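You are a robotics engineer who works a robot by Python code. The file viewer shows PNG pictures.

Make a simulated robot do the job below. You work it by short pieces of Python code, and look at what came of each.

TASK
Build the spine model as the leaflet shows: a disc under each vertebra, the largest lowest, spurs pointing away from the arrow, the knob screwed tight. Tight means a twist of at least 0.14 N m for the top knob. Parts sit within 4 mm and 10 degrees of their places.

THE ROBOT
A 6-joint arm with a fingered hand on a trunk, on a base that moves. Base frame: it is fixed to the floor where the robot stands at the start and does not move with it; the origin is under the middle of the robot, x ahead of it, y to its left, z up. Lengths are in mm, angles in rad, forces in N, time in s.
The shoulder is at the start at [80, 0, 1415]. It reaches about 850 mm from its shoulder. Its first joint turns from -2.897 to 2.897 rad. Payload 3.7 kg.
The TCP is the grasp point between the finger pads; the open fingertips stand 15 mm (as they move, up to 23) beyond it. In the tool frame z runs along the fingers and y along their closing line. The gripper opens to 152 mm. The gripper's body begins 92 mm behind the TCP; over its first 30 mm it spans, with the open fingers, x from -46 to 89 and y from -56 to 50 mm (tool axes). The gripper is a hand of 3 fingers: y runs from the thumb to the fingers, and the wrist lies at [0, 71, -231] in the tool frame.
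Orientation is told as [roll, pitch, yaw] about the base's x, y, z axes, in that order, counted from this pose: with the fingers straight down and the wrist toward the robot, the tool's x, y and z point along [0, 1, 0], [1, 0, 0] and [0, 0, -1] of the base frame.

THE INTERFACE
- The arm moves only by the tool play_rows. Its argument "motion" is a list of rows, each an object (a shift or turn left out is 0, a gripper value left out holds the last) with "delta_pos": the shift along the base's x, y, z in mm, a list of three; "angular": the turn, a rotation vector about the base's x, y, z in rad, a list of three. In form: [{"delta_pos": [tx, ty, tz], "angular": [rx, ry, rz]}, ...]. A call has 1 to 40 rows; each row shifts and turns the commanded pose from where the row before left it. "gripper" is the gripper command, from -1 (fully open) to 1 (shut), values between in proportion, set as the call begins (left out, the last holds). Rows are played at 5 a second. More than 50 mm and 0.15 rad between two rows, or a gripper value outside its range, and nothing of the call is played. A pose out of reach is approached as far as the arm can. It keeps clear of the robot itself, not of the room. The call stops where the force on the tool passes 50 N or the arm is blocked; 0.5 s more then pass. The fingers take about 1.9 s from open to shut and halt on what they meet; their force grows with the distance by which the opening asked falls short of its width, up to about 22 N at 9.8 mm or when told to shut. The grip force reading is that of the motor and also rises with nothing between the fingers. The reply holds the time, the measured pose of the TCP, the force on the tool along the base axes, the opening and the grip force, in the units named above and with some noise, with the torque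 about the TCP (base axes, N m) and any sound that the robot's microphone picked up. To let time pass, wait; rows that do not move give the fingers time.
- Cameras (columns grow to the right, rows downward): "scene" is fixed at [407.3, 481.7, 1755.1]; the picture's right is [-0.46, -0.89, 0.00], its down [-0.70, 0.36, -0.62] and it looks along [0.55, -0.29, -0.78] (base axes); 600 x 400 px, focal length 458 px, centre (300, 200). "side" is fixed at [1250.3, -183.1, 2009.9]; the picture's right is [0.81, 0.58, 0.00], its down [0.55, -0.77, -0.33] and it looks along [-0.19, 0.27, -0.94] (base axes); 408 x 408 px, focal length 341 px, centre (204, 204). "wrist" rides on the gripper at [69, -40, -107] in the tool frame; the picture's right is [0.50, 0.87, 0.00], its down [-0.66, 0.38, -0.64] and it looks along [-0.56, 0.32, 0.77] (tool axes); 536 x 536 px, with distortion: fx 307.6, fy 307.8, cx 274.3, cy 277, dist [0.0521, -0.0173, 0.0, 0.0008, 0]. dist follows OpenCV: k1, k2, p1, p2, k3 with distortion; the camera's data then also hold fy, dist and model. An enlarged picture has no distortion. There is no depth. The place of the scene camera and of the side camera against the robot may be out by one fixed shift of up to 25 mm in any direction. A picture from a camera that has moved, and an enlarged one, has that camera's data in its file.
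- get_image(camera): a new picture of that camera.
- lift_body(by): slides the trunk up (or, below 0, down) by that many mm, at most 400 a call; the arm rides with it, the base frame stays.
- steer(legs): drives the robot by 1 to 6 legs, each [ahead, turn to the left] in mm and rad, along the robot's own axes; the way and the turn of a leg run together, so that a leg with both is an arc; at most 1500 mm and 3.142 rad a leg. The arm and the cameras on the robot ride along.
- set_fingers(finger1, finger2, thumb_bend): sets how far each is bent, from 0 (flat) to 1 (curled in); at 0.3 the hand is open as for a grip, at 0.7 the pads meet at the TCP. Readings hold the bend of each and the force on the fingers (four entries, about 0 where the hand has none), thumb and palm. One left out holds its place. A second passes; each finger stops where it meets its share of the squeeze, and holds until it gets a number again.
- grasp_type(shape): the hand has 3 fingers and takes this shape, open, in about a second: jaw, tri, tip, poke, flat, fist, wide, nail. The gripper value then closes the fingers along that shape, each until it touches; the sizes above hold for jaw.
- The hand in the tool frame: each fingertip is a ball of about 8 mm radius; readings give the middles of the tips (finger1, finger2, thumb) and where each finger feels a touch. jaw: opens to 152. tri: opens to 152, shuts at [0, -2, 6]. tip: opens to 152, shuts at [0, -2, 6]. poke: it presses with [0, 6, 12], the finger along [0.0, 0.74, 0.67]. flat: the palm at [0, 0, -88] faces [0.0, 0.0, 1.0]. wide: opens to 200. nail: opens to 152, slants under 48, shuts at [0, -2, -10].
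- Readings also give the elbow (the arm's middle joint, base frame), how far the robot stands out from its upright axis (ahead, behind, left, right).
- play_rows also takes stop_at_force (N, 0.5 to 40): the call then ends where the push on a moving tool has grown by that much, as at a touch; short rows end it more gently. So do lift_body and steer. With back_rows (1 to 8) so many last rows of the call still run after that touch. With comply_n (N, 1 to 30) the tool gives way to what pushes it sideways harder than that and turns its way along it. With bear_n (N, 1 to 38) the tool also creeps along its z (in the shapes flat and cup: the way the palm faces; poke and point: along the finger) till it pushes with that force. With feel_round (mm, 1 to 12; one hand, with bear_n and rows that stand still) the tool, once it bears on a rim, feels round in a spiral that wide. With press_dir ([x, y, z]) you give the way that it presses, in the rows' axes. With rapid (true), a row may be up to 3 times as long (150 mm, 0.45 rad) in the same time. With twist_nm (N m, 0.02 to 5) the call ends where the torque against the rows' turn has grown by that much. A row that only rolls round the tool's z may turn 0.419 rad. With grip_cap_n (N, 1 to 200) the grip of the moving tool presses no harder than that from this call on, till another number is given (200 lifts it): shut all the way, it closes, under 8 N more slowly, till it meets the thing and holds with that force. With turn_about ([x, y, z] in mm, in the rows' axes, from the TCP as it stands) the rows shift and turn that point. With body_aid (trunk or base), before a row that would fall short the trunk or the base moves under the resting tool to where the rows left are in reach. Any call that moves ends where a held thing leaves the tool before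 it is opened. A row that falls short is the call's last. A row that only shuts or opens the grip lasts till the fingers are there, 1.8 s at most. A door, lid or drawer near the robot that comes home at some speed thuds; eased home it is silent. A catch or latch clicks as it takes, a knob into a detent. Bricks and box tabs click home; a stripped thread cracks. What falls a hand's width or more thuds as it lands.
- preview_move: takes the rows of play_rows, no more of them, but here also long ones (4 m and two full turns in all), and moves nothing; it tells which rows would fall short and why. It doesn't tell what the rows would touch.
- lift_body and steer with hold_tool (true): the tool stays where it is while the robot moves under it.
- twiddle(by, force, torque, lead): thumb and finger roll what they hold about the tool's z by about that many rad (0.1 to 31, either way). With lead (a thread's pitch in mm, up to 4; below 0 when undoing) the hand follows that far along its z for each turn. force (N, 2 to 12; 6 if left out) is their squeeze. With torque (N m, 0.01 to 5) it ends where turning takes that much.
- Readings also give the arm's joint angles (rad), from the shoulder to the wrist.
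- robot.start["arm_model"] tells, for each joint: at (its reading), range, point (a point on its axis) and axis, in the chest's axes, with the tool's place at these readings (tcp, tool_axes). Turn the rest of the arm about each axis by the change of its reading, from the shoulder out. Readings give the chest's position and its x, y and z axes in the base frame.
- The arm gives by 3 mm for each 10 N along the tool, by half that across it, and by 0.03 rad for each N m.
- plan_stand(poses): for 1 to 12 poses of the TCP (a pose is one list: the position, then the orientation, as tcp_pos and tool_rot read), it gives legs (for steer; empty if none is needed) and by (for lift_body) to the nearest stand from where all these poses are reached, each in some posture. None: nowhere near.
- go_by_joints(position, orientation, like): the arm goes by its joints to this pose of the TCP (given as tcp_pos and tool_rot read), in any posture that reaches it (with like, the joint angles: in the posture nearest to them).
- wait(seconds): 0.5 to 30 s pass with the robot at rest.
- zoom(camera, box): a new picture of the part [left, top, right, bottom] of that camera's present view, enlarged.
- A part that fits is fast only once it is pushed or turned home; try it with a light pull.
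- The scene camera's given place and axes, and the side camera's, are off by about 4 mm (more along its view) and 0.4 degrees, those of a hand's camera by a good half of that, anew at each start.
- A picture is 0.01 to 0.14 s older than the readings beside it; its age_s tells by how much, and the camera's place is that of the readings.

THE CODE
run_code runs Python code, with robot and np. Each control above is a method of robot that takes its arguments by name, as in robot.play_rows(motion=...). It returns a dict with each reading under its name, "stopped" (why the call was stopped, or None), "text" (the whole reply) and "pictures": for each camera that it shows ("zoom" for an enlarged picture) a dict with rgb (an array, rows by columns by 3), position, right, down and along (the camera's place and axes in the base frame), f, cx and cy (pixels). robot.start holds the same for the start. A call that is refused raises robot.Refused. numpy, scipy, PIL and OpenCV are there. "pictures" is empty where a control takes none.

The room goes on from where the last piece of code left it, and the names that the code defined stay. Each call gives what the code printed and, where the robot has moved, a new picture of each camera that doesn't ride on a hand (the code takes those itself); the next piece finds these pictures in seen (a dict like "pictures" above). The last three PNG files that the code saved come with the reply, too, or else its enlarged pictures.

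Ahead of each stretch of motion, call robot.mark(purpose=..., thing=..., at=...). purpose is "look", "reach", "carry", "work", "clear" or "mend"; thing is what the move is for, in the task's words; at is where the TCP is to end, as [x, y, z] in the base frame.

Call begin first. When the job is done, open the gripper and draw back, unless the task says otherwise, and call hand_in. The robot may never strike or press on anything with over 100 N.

Request:
begin()

```text
The code runs in /workdir/runs/start0.
t: 0.0
tcp_pos: [441.6, -405.2, 1050.7]
tool_rot: [0.0, -0.002, 0.0]
wrist_force: [-0.9, 0.0, -0.6]
ft_torque: [0.0, 0.03, -0.02]
grip_width: 152.0
gripper_force: 0.1
shape: jaw
bend: [0.3, 0.3, 0.3]
finger forces: [0.0, 0.0, 0.0, 0.0, 0.1, 0.0]
fingertips: [[73.3, 41.9, 5.8], [-73.8, 41.4, 6.0], [-0.2, -84.9, 5.7]]
joint angles: [0.754, 1.241, 0.0, 0.251, -0.503, -1.99, -0.845]
elbow: [324.2, -226.9, 1340.6]
trunk travel left (down, up): [-775.0, 65.0]
robot x, y, heading: [-5.5, 1.2, -0.0]
stands out: [574.0, 268.0, 304.0, 491.0]
chest position: [-0.0, -0.8, 1415.1]
chest axes: [[1.0, 0.0, 0.0], [0.0, 1.0, 0.0002], [0.0, -0.0002, 1.0]]
at 0 s; pictures: scene, side
```

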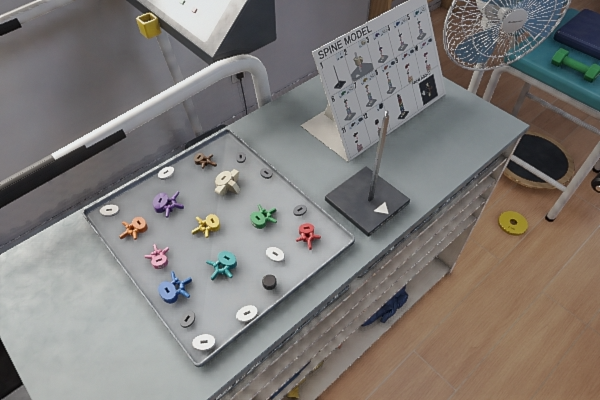

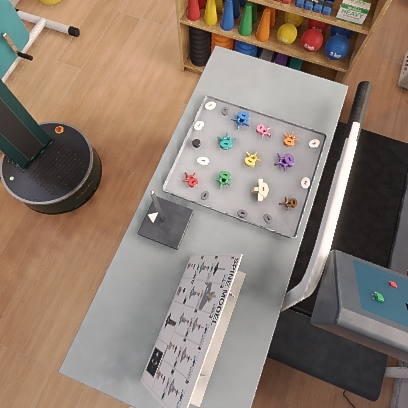

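```python
from PIL import Image
import json
print(robot.start.keys())
print(robot.start['arm_model'])
def sv(p,name):
    Image.fromarray(np.asarray(p['rgb']).astype(np.uint8)).save(name)
def Z(cam,box,name):
    r=robot.zoom(camera=cam,box=box)
    p=r['pictures']['zoom']
    sv(p,name)
    return p
p=Z('scene',[305,0,455,165],'leaf.png')
print({k:v for k,v in p.items() if k!='rgb'}, p['rgb'].shape)
p2=Z('scene',[80,120,360,370],'tray.png')
p3=Z('side',[130,85,340,260],'tray2.png')
```

```text
dict_keys(['stopped', 'text', 't', 'tcp_pos', 'tool_rot', 'wrist_force', 'ft_torque', 'grip_width', 'gripper_force', 'shape', 'bend', 'finger forces', 'fingertips', 'joint angles', 'elbow', 'trunk travel left (down, up)', 'robot x, y, heading', 'stands out', 'chest position', 'chest axes', 'pictures', 'arm_model'])
{'at': [0.75433, 1.2411, 0.0, 0.25203, -0.503, -1.99055, -0.84439], 'range': [[-2.86234, 2.86234], [-1.15192, 2.16421], [0.0, 0.0], [0.03491, 2.56563], [-2.86234, 2.86234], [-2.00713, 0.95993], [-3.00197, 3.00197]], 'point': [[80.0, 0.2, 98.3], [80.0, 0.2, 0.1], [150.5, -66.1, -33.1], [323.5, -228.7, -77.2], [382.4, -284.0, -118.6], [511.7, -405.6, -132.4], [466.7, -405.6, -186.0]], 'axis': [[0.0, -0.0002, -1.0], [-0.6849, -0.7287, 0.0001], [0.0, 0.0, 0.0], [-0.6849, -0.7287, 0.0001], [0.7265, -0.6828, -0.0774], [-0.5728, -0.6639, 0.4807], [-0.6427, -0.0002, -0.7661]], 'slides': [False, False, False, False, False, False, False], 'tcp': [441.0, -405.6, -363.0], 'tool_axes': [[0.0001, 1.0, -0.0003], [1.0, -0.0001, 0.0001], [0.0001, -0.0003, -1.0]]}
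{'position': array([ 407.3,  481.7, 1755.1]), 'right': array([-0.4596, -0.8881,  0.    ]), 'down': array([-0.6961,  0.3603, -0.621 ]), 'along': array([ 0.5515, -0.2854, -0.7838]), 'f': 1109.5, 'cx': 106.1, 'cy': 484.8, 'age_s': 0.043} (400, 600, 3)
at 0 s; pictures: leaf.png, tray.png, tray2.png
```

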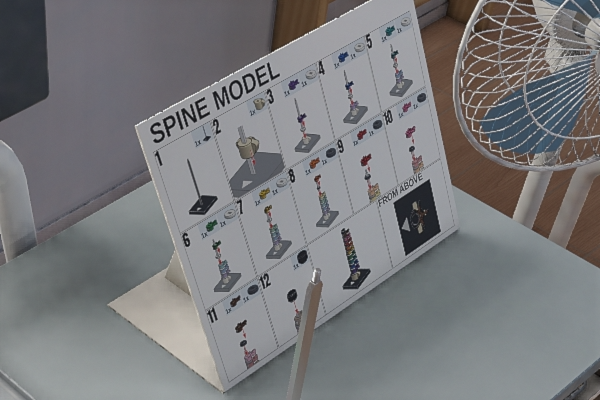

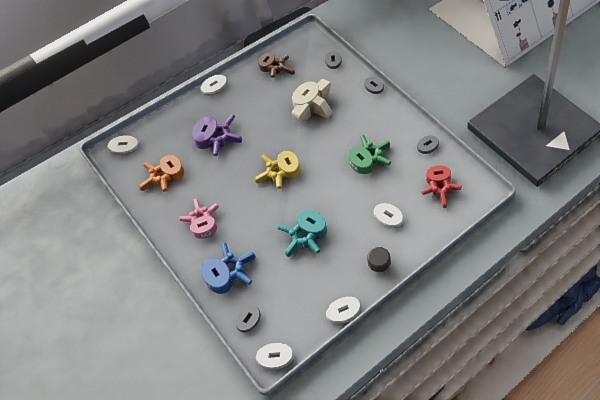

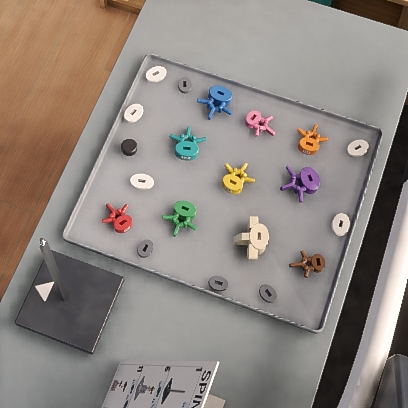

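```python
def ZZ(cam,box,name,scale=2):
    r=robot.zoom(camera=cam,box=box)
    p=r['pictures']['zoom']
    im=Image.fromarray(np.asarray(p['rgb']).astype(np.uint8))
    im=im.resize((im.width*scale,im.height*scale),Image.LANCZOS)
    im.save(name)
    return p
p=ZZ('scene',[315,25,390,100],'l1.png')
print(p['f'])
p=ZZ('scene',[370,0,445,75],'l2.png')
p=ZZ('scene',[330,75,420,160],'l3.png')
```

```text
2440.9
at 0 s; pictures: l1.png, l2.png, l3.png
```

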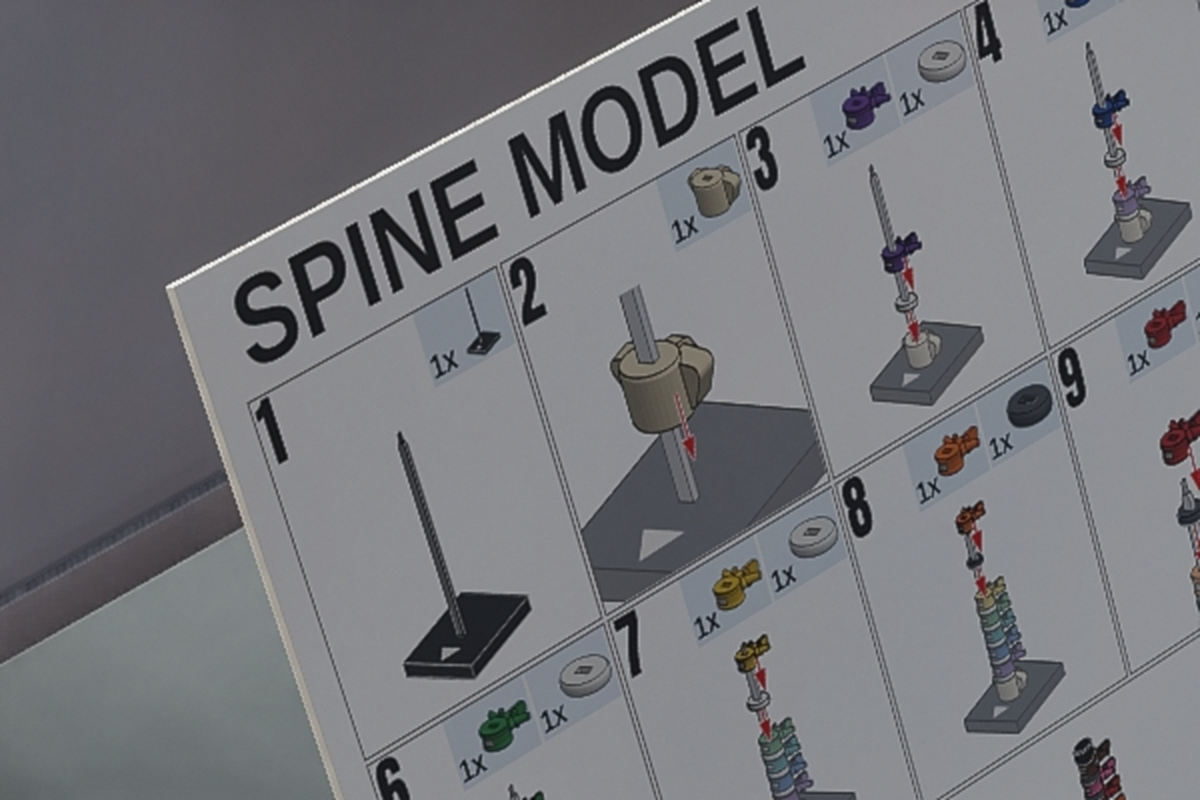

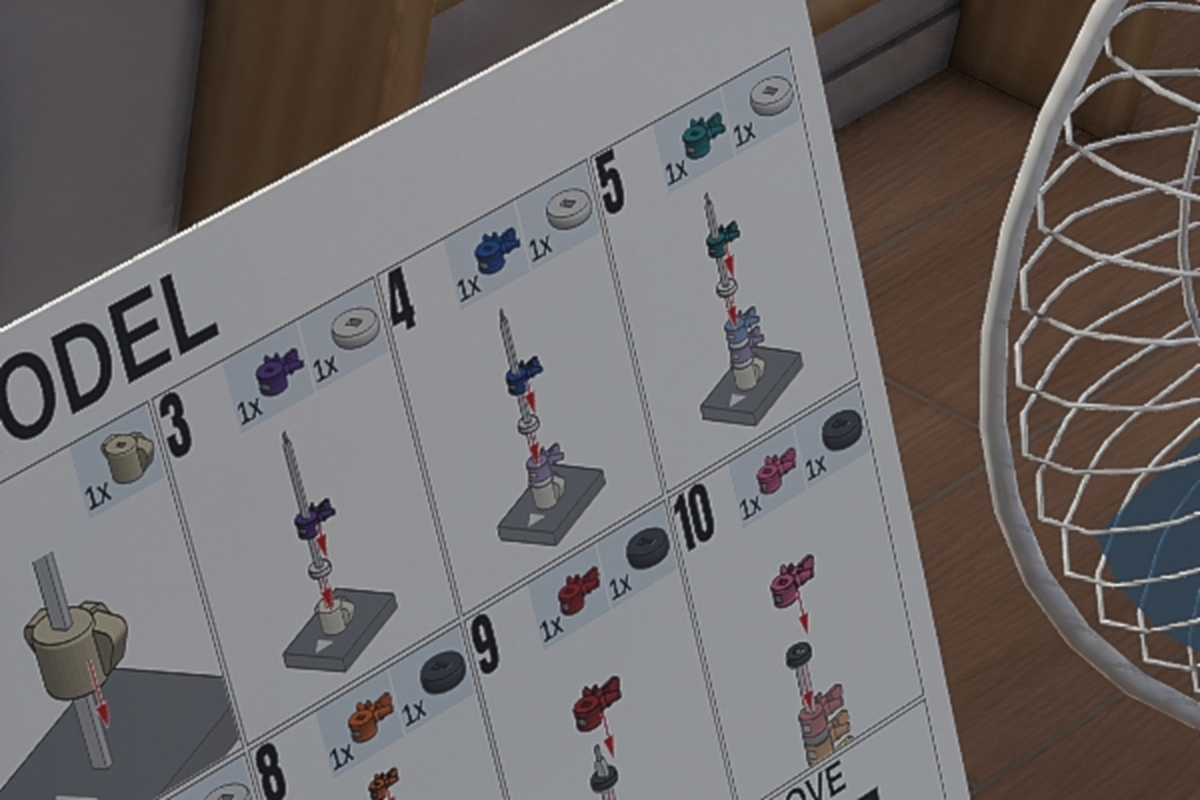

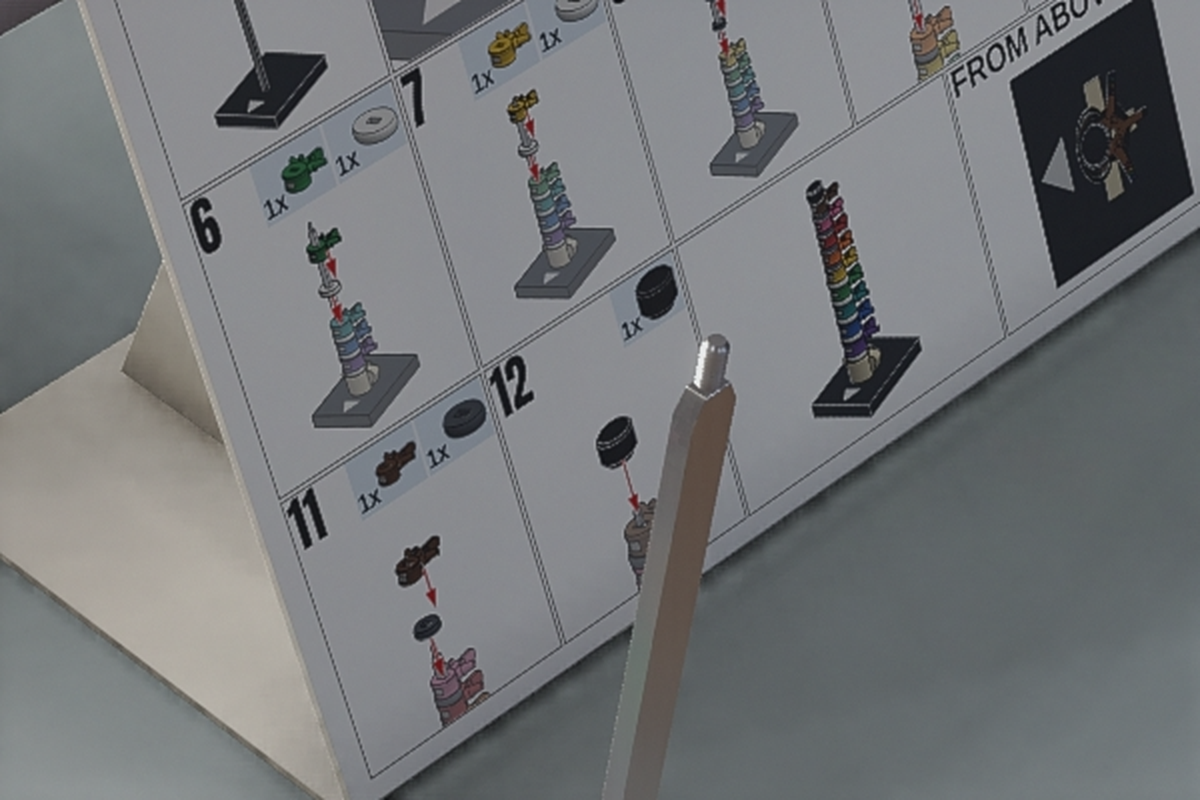

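```python
pa=ZZ('scene',[375,60,450,135],'l1.png')
pb=ZZ('scene',[320,150,420,240],'l2.png')
pc=ZZ('side',[130,185,200,255],'l3.png')
print(pc['f'],pc['rgb'].shape)
```

```text
1988.0 (408, 408, 3)
at 0 s; pictures: l1.png, l2.png, l3.png
```

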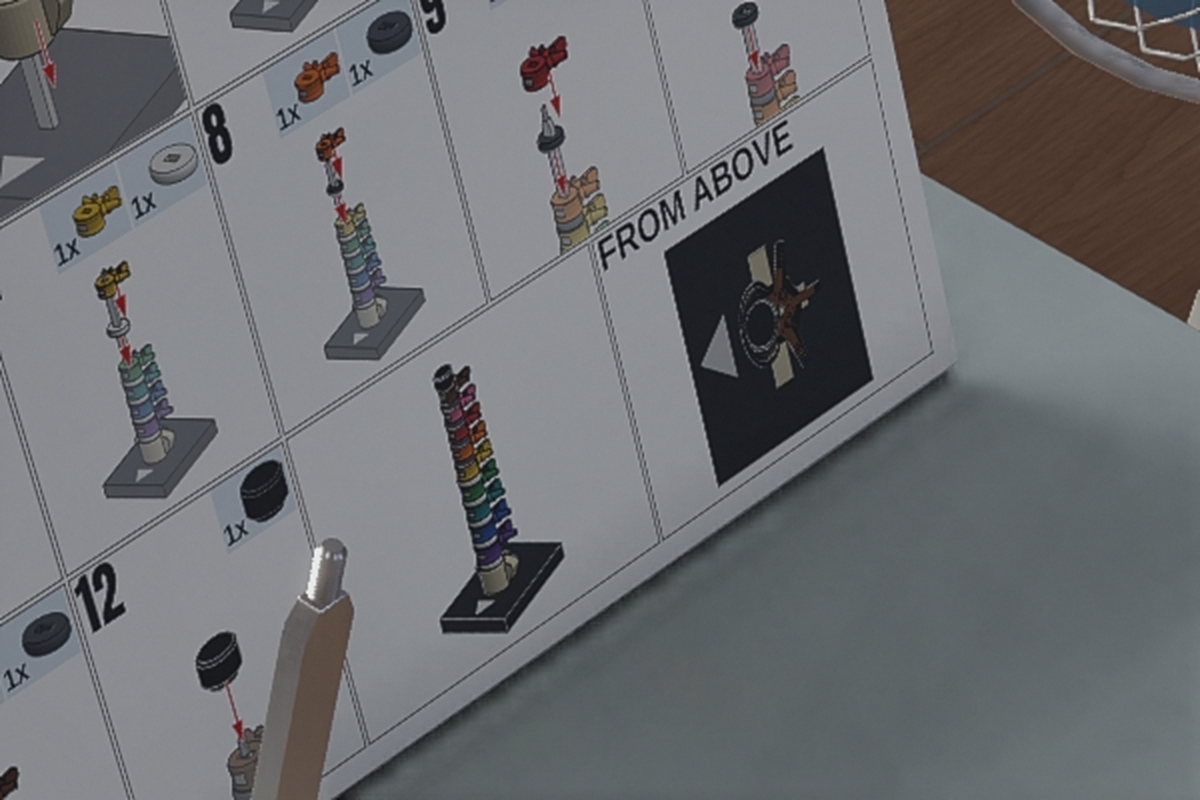

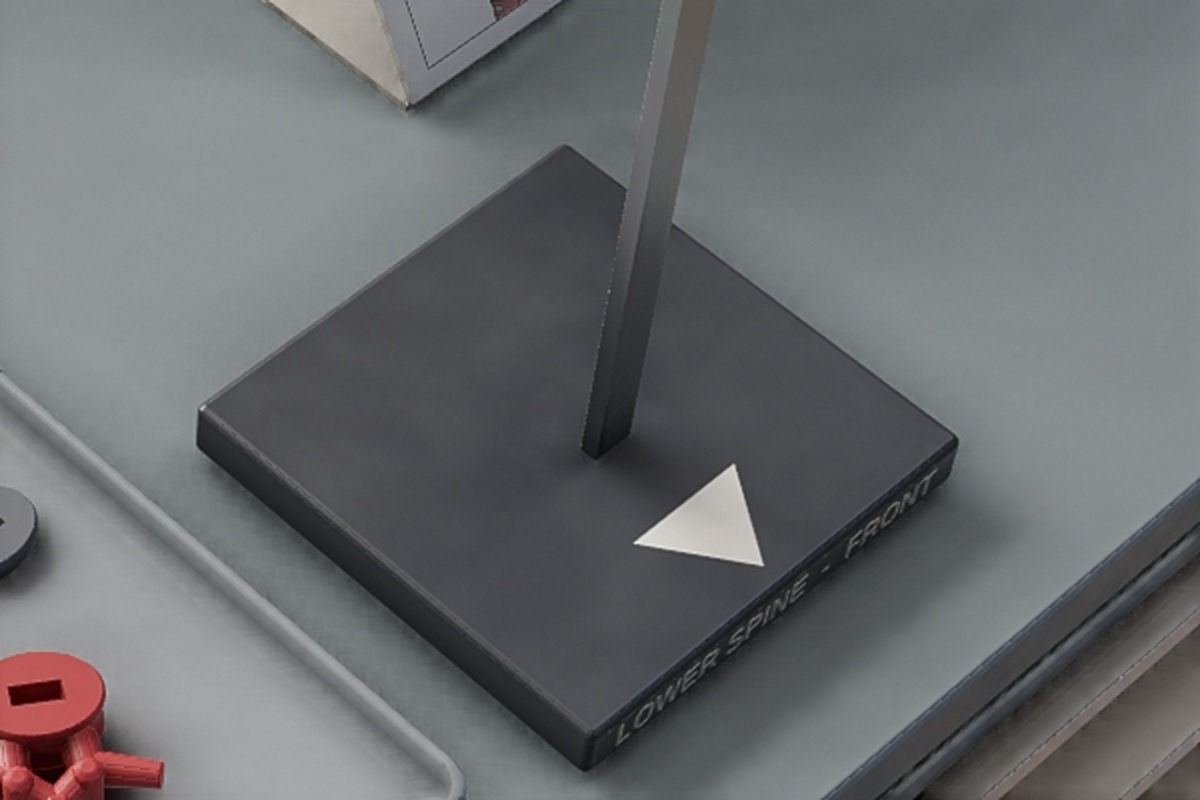

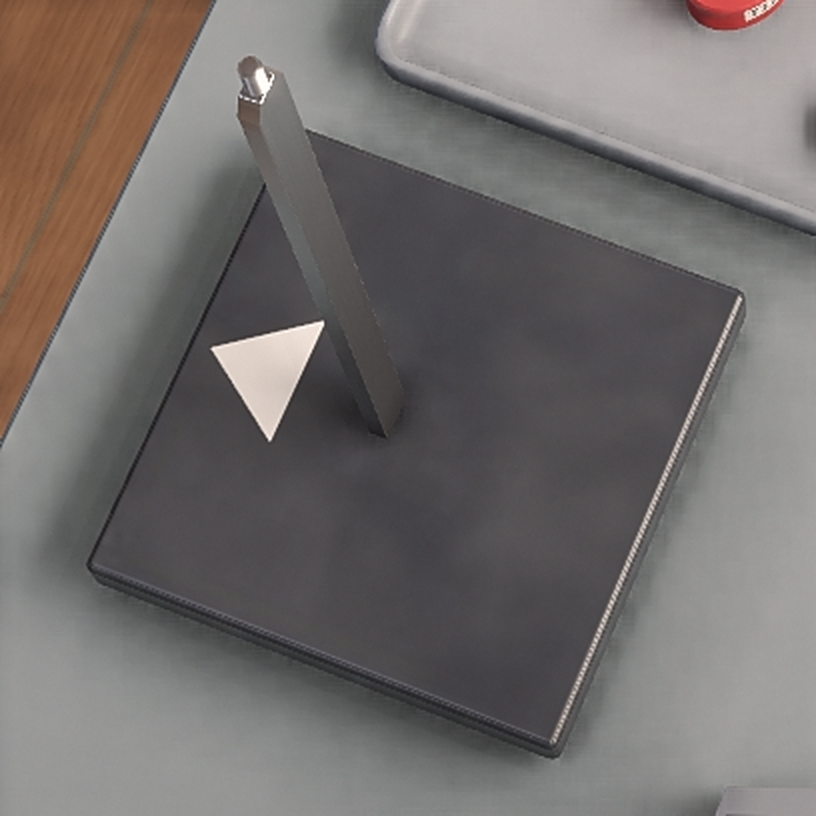

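```python
np.set_printoptions(precision=2,suppress=True,linewidth=150)
def ray(p,u,v,s=1):
    u=u/s; v=v/s
    d=np.array(p['along'])+np.array(p['right'])*(u-p['cx'])/p['f']+np.array(p['down'])*(v-p['cy'])/p['f']
    return np.array(p['position'],float), d/np.linalg.norm(d)
def tri(rays):
    A=np.zeros((3,3));b=np.zeros(3)
    for o,d in rays:
        M=np.eye(3)-np.outer(d,d);A+=M;b+=M@o
    x=np.linalg.solve(A,b)
    res=[(np.eye(3)-np.outer(d,d))@(o-x) for o,d in rays]
    return x,res
def onz(r,z):
    o,d=r; return o+d*(z-o[2])/d[2]
def proj(p,X):
    d=np.array(X,float)-np.array(p['position'])
    z=d@np.array(p['along'])
    return np.stack([p['cx']+p['f']*(d@np.array(p['right']))/z,p['cy']+p['f']*(d@np.array(p['down']))/z],-1)
pairs={'br':((565,147),(553,745)),'bl':((203,409),(741,295)),'fr':((957,439),(91,566)),'atip':((764,566),(211,347)),'al':((634,543),(324,321)),'ar':((734,464),(270,442))}
for k,(a,b) in pairs.items():
    x,res=tri([ray(pb,*a,2),ray(pc,*b,2)])
    print(k,x,res[0]*2)
x,res=tri([ray(pa,330,546,2),ray(pc,250,63,2)]);print('tip',x,res[0]*2)
q1=ZZ('scene',[80,190,200,280],'l1.png')
q2=ZZ('scene',[150,250,290,370],'l2.png')
q3=ZZ('scene',[180,130,330,250],'l3.png')
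```

```text
br [1040.26  -40.2   881.63] [ 2.33  2.96 -0.07]
bl [1003.34  101.28  881.46] [2.2  2.91 0.24]
fr [898.89 -76.89 882.1 ] [ 2.27  2.72 -0.46]
atip [885.91  -4.35 884.  ] [ 2.4   2.95 -0.32]
al [908.23  21.91 883.8 ] [ 2.78  3.47 -0.22]
ar [918.49 -16.93 883.82] [ 2.62  3.23 -0.3 ]
tip [ 941.13   10.84 1162.36] [ 3.24  4.05 -0.27]
at 0 s; pictures: l1.png, l2.png, l3.png
```

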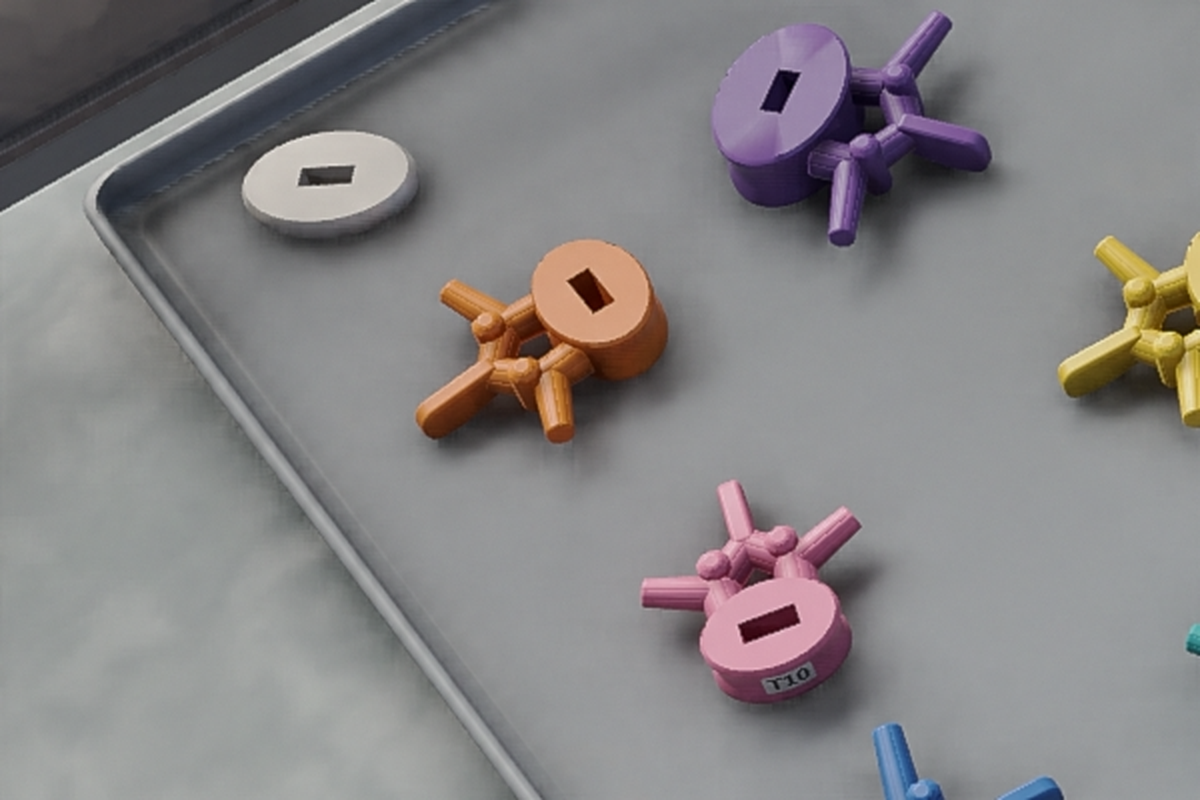

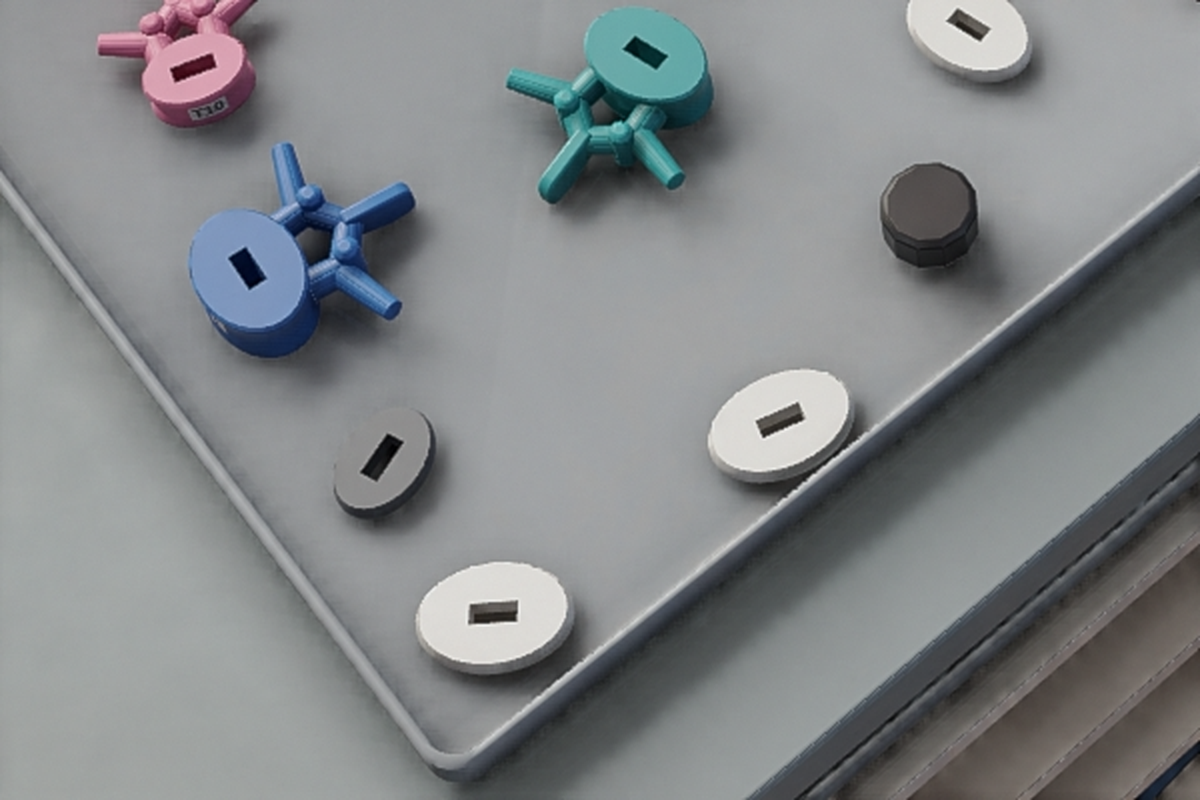

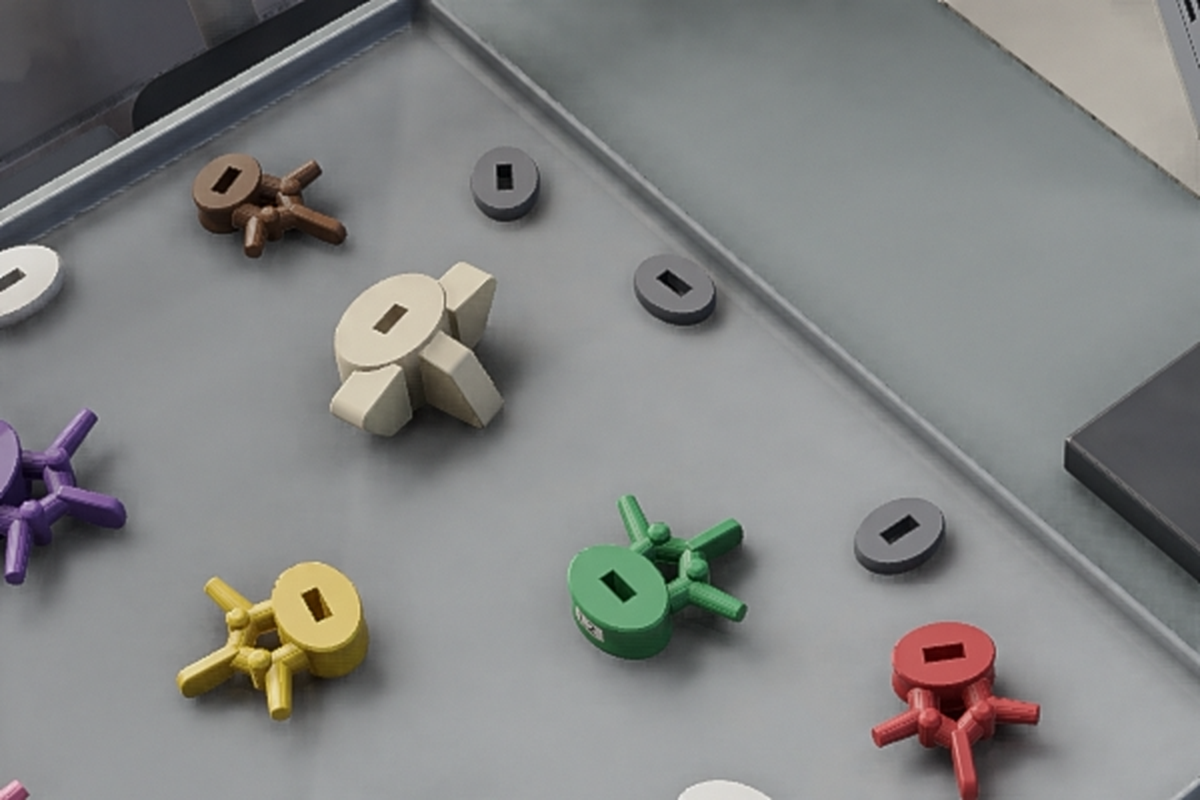

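```python
r=robot.get_image(camera='wrist')
pw=r['pictures']['wrist']; sv(pw,'w.png')
print({k:v for k,v in pw.items() if k!='rgb'})
print({k:v for k,v in r.items() if k not in('pictures',)})
q4=ZZ('side',[180,90,260,170],'l1.png')
q5=ZZ('side',[235,115,330,210],'l2.png')
```

```text
{'position': array([ 401.1, -338.3, 1158.3]), 'right': array([0.87, 0.5 , 0.  ]), 'down': array([ 0.38, -0.66,  0.64]), 'along': array([ 0.32, -0.56, -0.76]), 'f': 307.6, 'cx': 274.3, 'cy': 277.0, 'fy': 307.8, 'dist': array([ 0.05, -0.02,  0.  ,  0.  ,  0.  ]), 'model': 'radial', 'age_s': 0.025}
{'stopped': None, 'text': 'taken', 'taken': ''}
at 0 s; pictures: w.png, l1.png, l2.png
```

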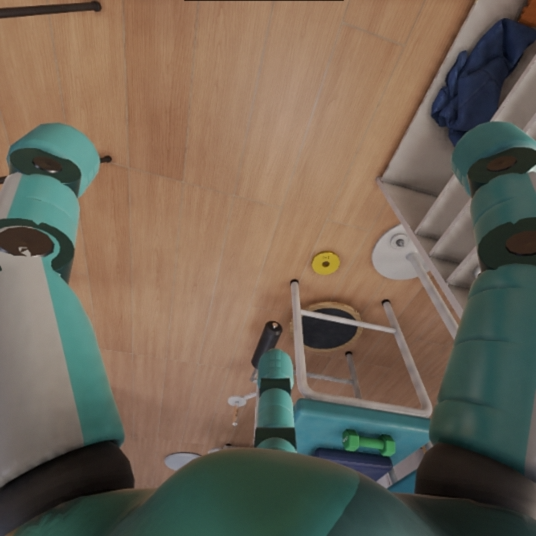

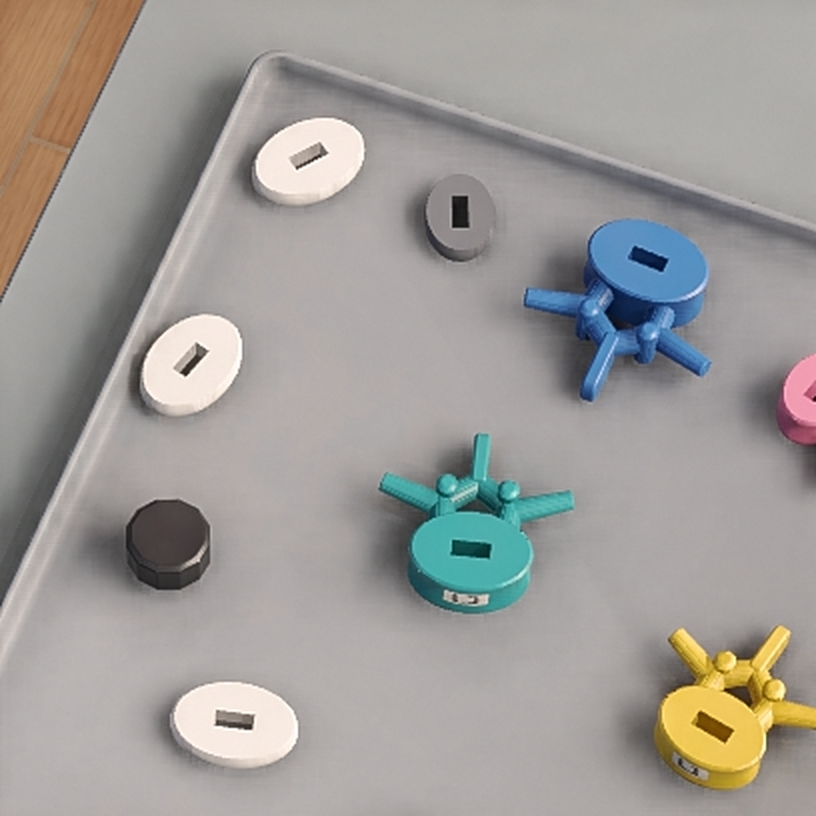

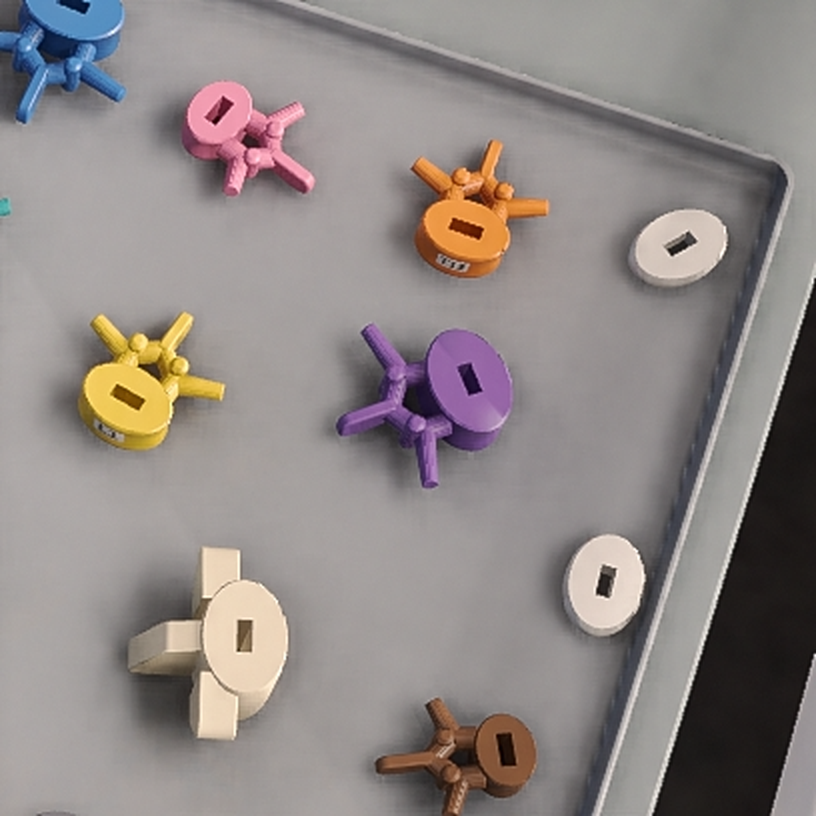

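```python
import cv2
S0=robot.start['pictures']['scene']; D0=robot.start['pictures']['side']
print({k:v for k,v in S0.items() if k!='rgb'}); print({k:v for k,v in D0.items() if k!='rgb'})
px={'W1':(109,210),'W2':(166,172),'W3':(275,254),'W4':(247,313),'W5':(204,342),'D1':(188,319),'D2':(241,157),'D3':(266,173),'D4':(299,210),
'sac':(224,178),'purple':(163,200),'blue':(169,290),'teal':(227,258),'green':(258,218),'yellow':(212,220),'orange':(139,222),'red':(306,229),'pink':(159,260),'brown':(199,157),'knob':(269,281)}
zg={k:(880 if k[0] in 'WD' else 893) for k in px}; zg['sac']=910
ap={k:onz(ray(S0,*v),zg[k]) for k,v in px.items()}
def zoomat(cam,X,half=33,n=1):
    P0=S0 if cam=='scene' else D0
    u,v=proj(P0,X); u=int(round(u)); v=int(round(v))
    ims=[]
    for i in range(n):
        p=robot.zoom(camera=cam,box=[u-half,v-half,u+half,v+half])['pictures']['zoom']
        ims.append(p['rgb'].astype(np.float32))
    p=dict(p); p['rgb']=np.mean(ims,0)
    return p
ZS={};ZD={}
for k in px:
    ZS[k]=zoomat('scene',ap[k],33,2); ZD[k]=zoomat('side',ap[k],34,2)
    print(k,ap[k],ZS[k]['f'],ZD[k]['f'])
def crop(p,X,h):
    u,v=proj(p,X).astype(int)
    im=np.pad(p['rgb'],((h,h),(h,h),(0,0)))
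    return im[v:v+2*h,u:u+2*h]
ks=list(px)
for nm,ZZs,h in(('a.png',ZS,120),('b.png',ZD,120)):
    rows=[np.hstack([crop(ZZs[k],ap[k],h) for k in ks[i:i+5]]) for i in range(0,20,5)]
    Image.fromarray(np.vstack(rows).astype(np.uint8)).save(nm)
```

```text
{'position': array([ 407.3,  481.7, 1755.1]), 'right': array([-0.46, -0.89,  0.  ]), 'down': array([-0.7 ,  0.36, -0.62]), 'along': array([ 0.55, -0.29, -0.78]), 'f': 457.7, 'cx': 300.0, 'cy': 200.0, 'age_s': 0.043}
{'position': array([1250.3, -183.1, 2009.9]), 'right': array([0.81, 0.58, 0.  ]), 'down': array([ 0.55, -0.77, -0.33]), 'along': array([-0.19,  0.27, -0.94]), 'f': 341.1, 'cx': 204.0, 'cy': 204.0, 'age_s': 0.041}
W1 [1206.36  583.85  880.  ] 2773.7 2046.4
W2 [1262.25  426.04  880.  ] 2773.7 2046.4
W3 [912.18 283.23 880.  ] 2773.7 2046.4
W4 [811.52 394.29 880.  ] 2773.7 2046.4
W5 [794.4  493.04 880.  ] 2773.7 2046.4
D1 [854.43 505.4  880.  ] 2773.7 2046.4
D2 [1222.91  234.69  880.  ] 2773.7 2046.4
D3 [1141.31  199.81  880.  ] 2773.7 2046.4
D4 [996.97 179.25 880.  ] 2773.7 2046.4
sac [1148.52  307.68  910.  ] 2773.7 2046.4
purple [1165.21  460.17  893.  ] 2773.7 2046.4
blue [927.05 519.42 893.  ] 2773.7 2046.4
teal [943.65 383.65 893.  ] 2773.7 2046.4
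green [1011.35  279.32  893.  ] 2773.7 2046.4
yellow [1055.2   376.55  893.  ] 2773.7 2046.4
orange [1127.48  528.65  893.  ] 2773.7 2046.4
red [932.4  194.51 893.  ] 2773.7 2046.4
pink [1006.97  516.99  893.  ] 2773.7 2046.4
brown [1260.91  335.21  893.  ] 2773.7 2046.4
knob [850.49 325.92 893.  ] 2773.7 2046.4
at 0 s; pictures: a.png, b.png
```

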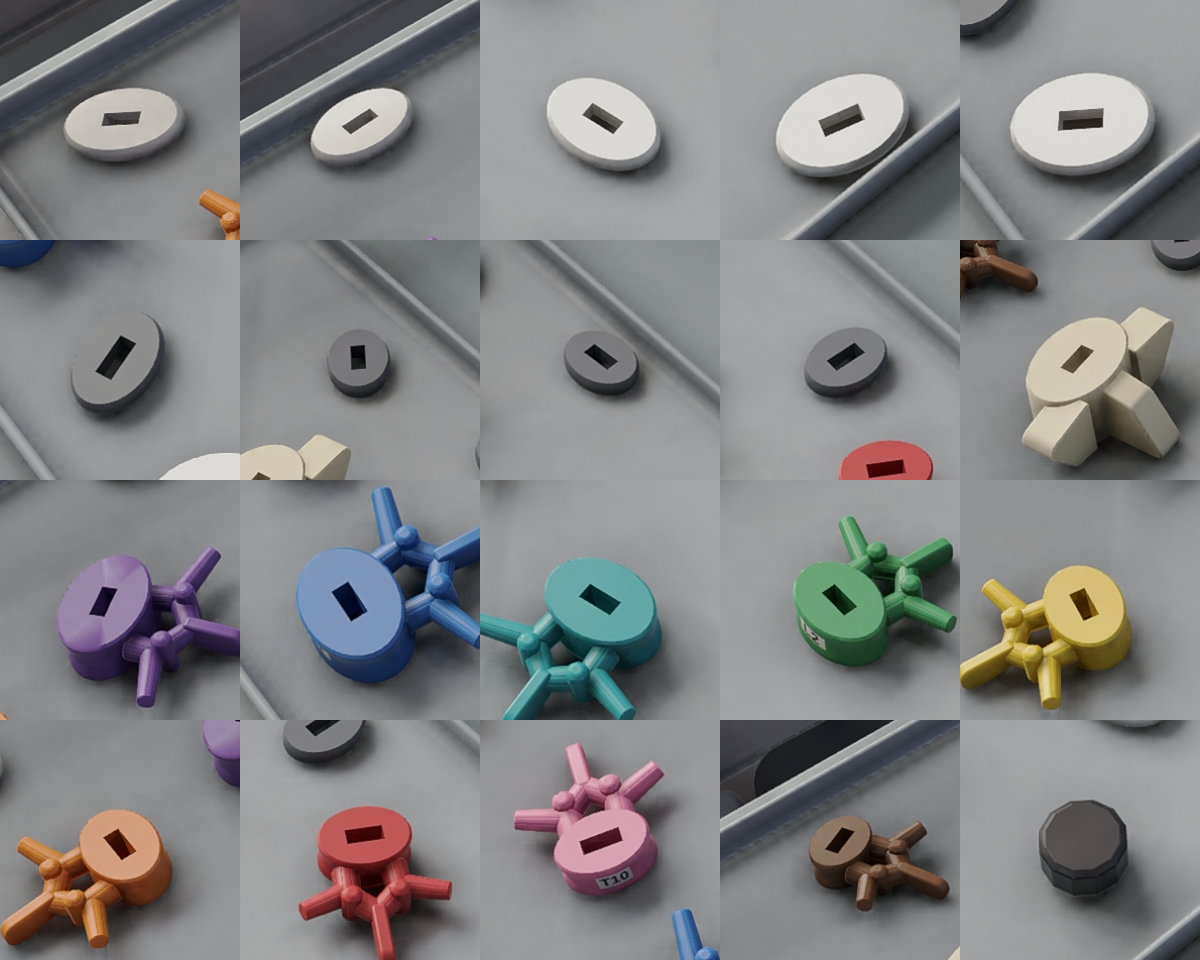

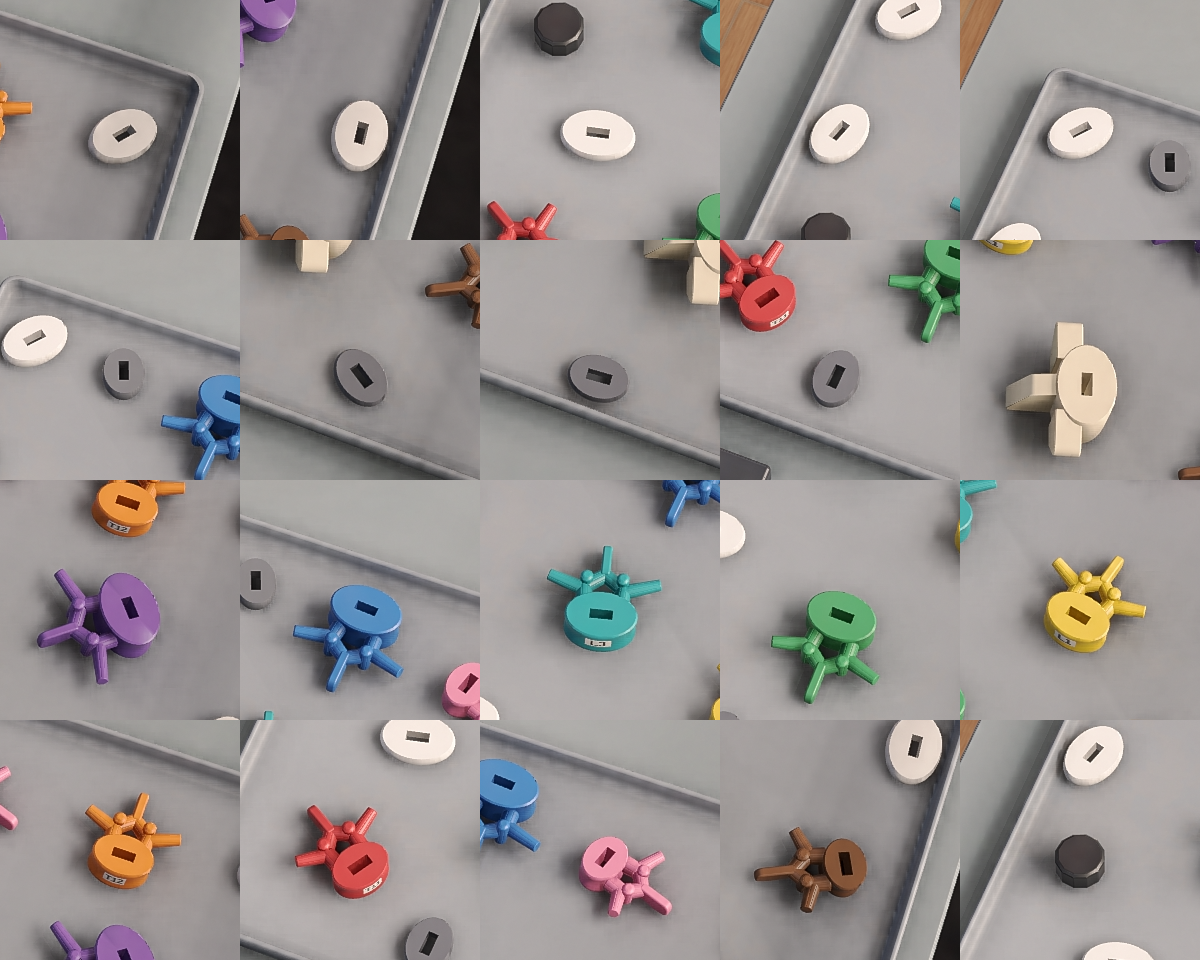

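```python
from scipy.optimize import least_squares, minimize
from scipy.ndimage import map_coordinates, gaussian_filter
from scipy.spatial.transform import Rotation as Rot
ca=[(121,119),(360,121),(602,119),(842,120),(1081,120),(118,358),(358,357),(600,357),(845,356),(1077,359),(103,602),(350,602),(600,599),(839,600),(1084,605),(120,844),(364,834),(601,840),(840,840),(1083,832)]
cb=[(124,133),(361,132),(598,132),(840,131),(1081,130),(124,370),(361,375),(599,376),(836,376),(1087,384),(129,607),(367,607),(601,614),(841,616),(1080,616),(124,854),(361,865),(606,859),(845,864),(1080,858)]
def cellpix(p,k,c):
    u,v=proj(p,ap[k]).astype(int)
    return u+c[0]%240-120, v+c[1]%240-120
uvS={};uvD={};X0={}
for k,a,b in zip(ks,ca,cb):
    uvS[k]=cellpix(ZS[k],k,a); uvD[k]=cellpix(ZD[k],k,b)
    x,res=tri([ray(ZS[k],*uvS[k]),ray(ZD[k],*uvD[k])]); X0[k]=x
    print(k,x,res[0]*2)
def samp(img,uv):
    return np.stack([map_coordinates(img[...,c],[uv[...,1]-0.5,uv[...,0]-0.5],order=1,mode='nearest') for c in range(3)],-1)
def rect_pts(L,W,n=(10,5)):
    P=[];N=[]
    for s in(1,-1):
        for t in np.linspace(-.8,.8,n[0]): P.append([t*L/2,s*W/2]);N.append([0,s])
        for t in np.linspace(-.7,.7,n[1]): P.append([s*L/2,t*W/2]);N.append([s,0])
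    return np.array(P,float),np.array(N,float)
def ell_pts(a,b,n=48):
    t=np.linspace(0,2*np.pi,n,endpoint=False)
    P=np.c_[a*np.cos(t),b*np.sin(t)];N=np.c_[np.cos(t)/a,np.sin(t)/b];N/=np.linalg.norm(N,axis=1)[:,None]
    return P,N
def to3(P,x,y,z,yaw):
    c,s=np.cos(yaw),np.sin(yaw)
    return np.c_[x+c*P[:,0]-s*P[:,1],y+s*P[:,0]+c*P[:,1],np.full(len(P),z)]
def escore(p,img,P,N,x,y,z,yaw,d=0.35):
    a=samp(img,proj(p,to3(P+d*N,x,y,z,yaw))); b=samp(img,proj(p,to3(P-d*N,x,y,z,yaw)))
    return a,b
def fit_slot(p,c0,z,yaws=None,LW=None):
    img=gaussian_filter(np.asarray(p['rgb'],np.float32),(0.7,0.7,0))
    def sc(q,d):
        P,N=rect_pts(*(LW if LW else q[3:5]))
        a,b=escore(p,img,P,N,q[0],q[1],z,q[2],d)
        g=(a-b).sum(1)
        return -np.mean(np.sign(g)*np.abs(g)**0.6)
    if yaws is None: yaws=np.arange(0,np.pi,0.08)
    best=min(([c0[0],c0[1],y,14,7] for y in yaws),key=lambda q:sc(q,1.0))
    q=np.array(best,float)
    for d in(1.0,0.5,0.3):
        sim=np.vstack([q]+[q+np.eye(5)[i]*[.4,.4,.05,.5,.5] for i in range(5)])
        r=minimize(sc,q,args=(d,),method='Nelder-Mead',options=dict(initial_simplex=sim,xatol=1e-3,fatol=1e-4));q=r.x
    return q,-r.fun
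FS={};FD={}
for k in ks[:-1]:
    z=X0[k][2]
    FS[k]=fit_slot(ZS[k],onz(ray(ZS[k],*uvS[k]),z),z)[0]; FD[k]=fit_slot(ZD[k],onz(ray(ZD[k],*uvD[k]),z),z)[0]
    print(k,z.round(1),FS[k][:2],np.degrees(FS[k][2]).round(1),FS[k][3:],'|',FD[k][:2],np.degrees(FD[k][2]).round(1),FD[k][3:])
```

```text
W1 [1212.66  583.41  872.4 ] [0.99 1.68 1.09]
W2 [1266.97  424.72  873.3 ] [1.4  2.25 1.22]
W3 [914.91 280.   873.68] [1.95 2.68 0.51]
W4 [813.7  392.36 873.2 ] [1.4  1.95 0.45]
W5 [796.81 492.32 872.94] [1.15 1.66 0.53]
D1 [858.23 505.4  873.56] [0.75 1.11 0.41]
D2 [1229.12  231.56  873.82] [2.23 3.29 1.15]
D3 [1146.62  195.54  873.67] [2.36 3.37 0.9 ]
D4 [1000.38  173.06  874.23] [2.37 3.21 0.48]
sac [1159.47  304.59  897.07] [1.94 2.9  1.11]
purple [1172.2   465.13  885.95] [1.54 2.47 1.31]
blue [931.8  522.78 885.88] [0.73 1.13 0.5 ]
teal [947.98 381.73 885.16] [1.71 2.49 0.79]
green [1016.63  276.32  883.87] [2.31 3.29 0.85]
yellow [1059.55  374.24  882.4 ] [1.18 1.75 0.67]
orange [1133.55  528.96  882.51] [0.97 1.57 0.89]
red [939.98 187.1  882.46] [2.11 2.82 0.34]
pink [1014.96  516.51  880.12] [1.28 2.   0.97]
brown [1271.91  331.65  880.22] [1.95 3.04 1.42]
knob [855.88 320.99 884.9 ] [2.31 3.18 0.61]
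W1 872.4 [1213.77  584.09] 67.2 [14.33  6.33] | [1212.5   582.19] 65.2 [14.43  6.21]
W2 873.3 [1268.1   425.81] 108.4 [14.37  6.24] | [1266.8   422.74] 108.4 [14.11  6.33]
W3 873.7 [916.1  280.85] 27.6 [14.33  6.32] | [914.17 278.21] 27.8 [14.05  6.3 ]
W4 873.2 [814.58 393.39] 88.0 [14.29  6.41] | [812.44 391.32] 87.9 [14.17  6.26]
W5 872.9 [797.74 493.06] 66.9 [14.43  6.36] | [795.8  491.42] 66.5 [14.31  6.34]
D1 873.6 [859.22 506.52] 125.8 [14.45  6.35] | [858.08 504.41] 124.6 [14.53  6.5 ]
D2 873.8 [1230.56  233.06] 159.3 [14.39  6.3 ] | [1228.6   229.47] 158.2 [14.29  6.35]
D3 873.7 [1148.1   196.65] 19.5 [14.38  6.33] | [1145.67  193.33] 18.7 [14.47  6.45]
D4 874.2 [1001.33  174.44] 101.7 [14.42  6.34] | [999.75 171.2 ] 103.3 [14.32  5.42]
sac 897.1 [1160.79  305.84] 121.6 [14.34  6.33] | [1158.64  302.78] 120.6 [14.4   6.27]
purple 885.9 [1173.7   466.13] 142.2 [14.31  6.29] | [1172.24  463.49] 141.8 [14.37  6.25]
blue 885.9 [932.62 523.38] 10.9 [14.23  6.34] | [931.75 521.02] 9.8 [13.95  6.34]
teal 885.2 [948.93 382.99] 28.8 [14.25  6.32] | [947.35 380.32] 30.4 [14.32  6.35]
green 883.9 [1018.16  277.63] 13.3 [14.28  6.33] | [1015.84  275.11] 13.9 [13.68  6.29]
yellow 882.4 [1060.71  374.92] 2.4 [14.4   6.39] | [1057.87  372.87] 2.8 [14.08  6.26]
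orange 882.5 [1134.3   529.84] 14.1 [14.27  6.35] | [1133.2   527.51] 14.1 [14.4   6.34]
red 882.5 [940.85 188.37] 72.5 [14.23  6.34] | [938.39 185.4 ] 71.2 [14.45  6.31]
pink 880.1 [1015.53  517.58] 88.1 [14.31  6.24] | [1013.26  516.  ] 86.7 [14.28  6.21]
brown 880.2 [1273.39  333.16] 129.8 [14.25  6.26] | [1271.04  330.29] 128.9 [14.35  6.41]
at 0 s; pictures: none, as the robot has not moved
```

```python
for nm,uv in dict(fr=(60,372),fl=(215,46),bl=(348,86)).items():
    print(nm,onz(ray(D0,*uv),862))
for nm,uv in dict(fr=(528,125),f=(215,395)).items():
    print(nm,onz(ray(S0,*uv),862))
for nm,a,b in [('tray fr',(355,240),(163,188)),('tray fl',(197,365),(206,95)),('tray bl',(84,212),(327,134)),('tray br',(229,129),(297,238)),('leaf tl',(312,51),(242,254)),('leaf bl',(349,161),(190,256))]:
    x,res=tri([ray(S0,*a),ray(D0,*b)]);print(nm,x,res[0])
pr=ZZ('side',[0,60,150,260],'l1.png')
pr2=ZZ('scene',[200,130,560,400],'l2.png')
print(robot.plan_stand(poses=[[1272,331,872,0,0,np.pi]]))
print(robot.plan_stand(poses=[[1272,331,872,0,0,0]]))
```

```text
fr [ 974.74 -549.76  862.  ]
fl [635.3  753.08 862.  ]
bl [1192.62  899.95  862.  ]
fr [ 979.03 -548.63  862.  ]
f [697.19 509.84 862.  ]
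tray fr [862.95 104.48 878.26] [-0.07 -0.09  0.  ]
tray fl [757.52 518.88 878.76] [0.94 1.36 0.44]
tray bl [1231.3   640.05  877.88] [-0.71 -1.23 -0.88]
tray br [1344.08  223.7   876.4 ] [-1.64 -2.44 -1.02]
leaf tl [1232.17   18.62 1126.44] [2.25 3.15 0.66]
leaf bl [1089.27  -27.36  861.25] [4.76 6.27 0.13]
{'stopped': None, 'text': 'legs: None\nby: None', 'legs': None, 'by': None, 'pictures': {}}
{'stopped': None, 'text': 'legs: None\nby: None', 'legs': None, 'by': None, 'pictures': {}}
at 0 s; pictures: scene, side, l1.png, l2.png
```

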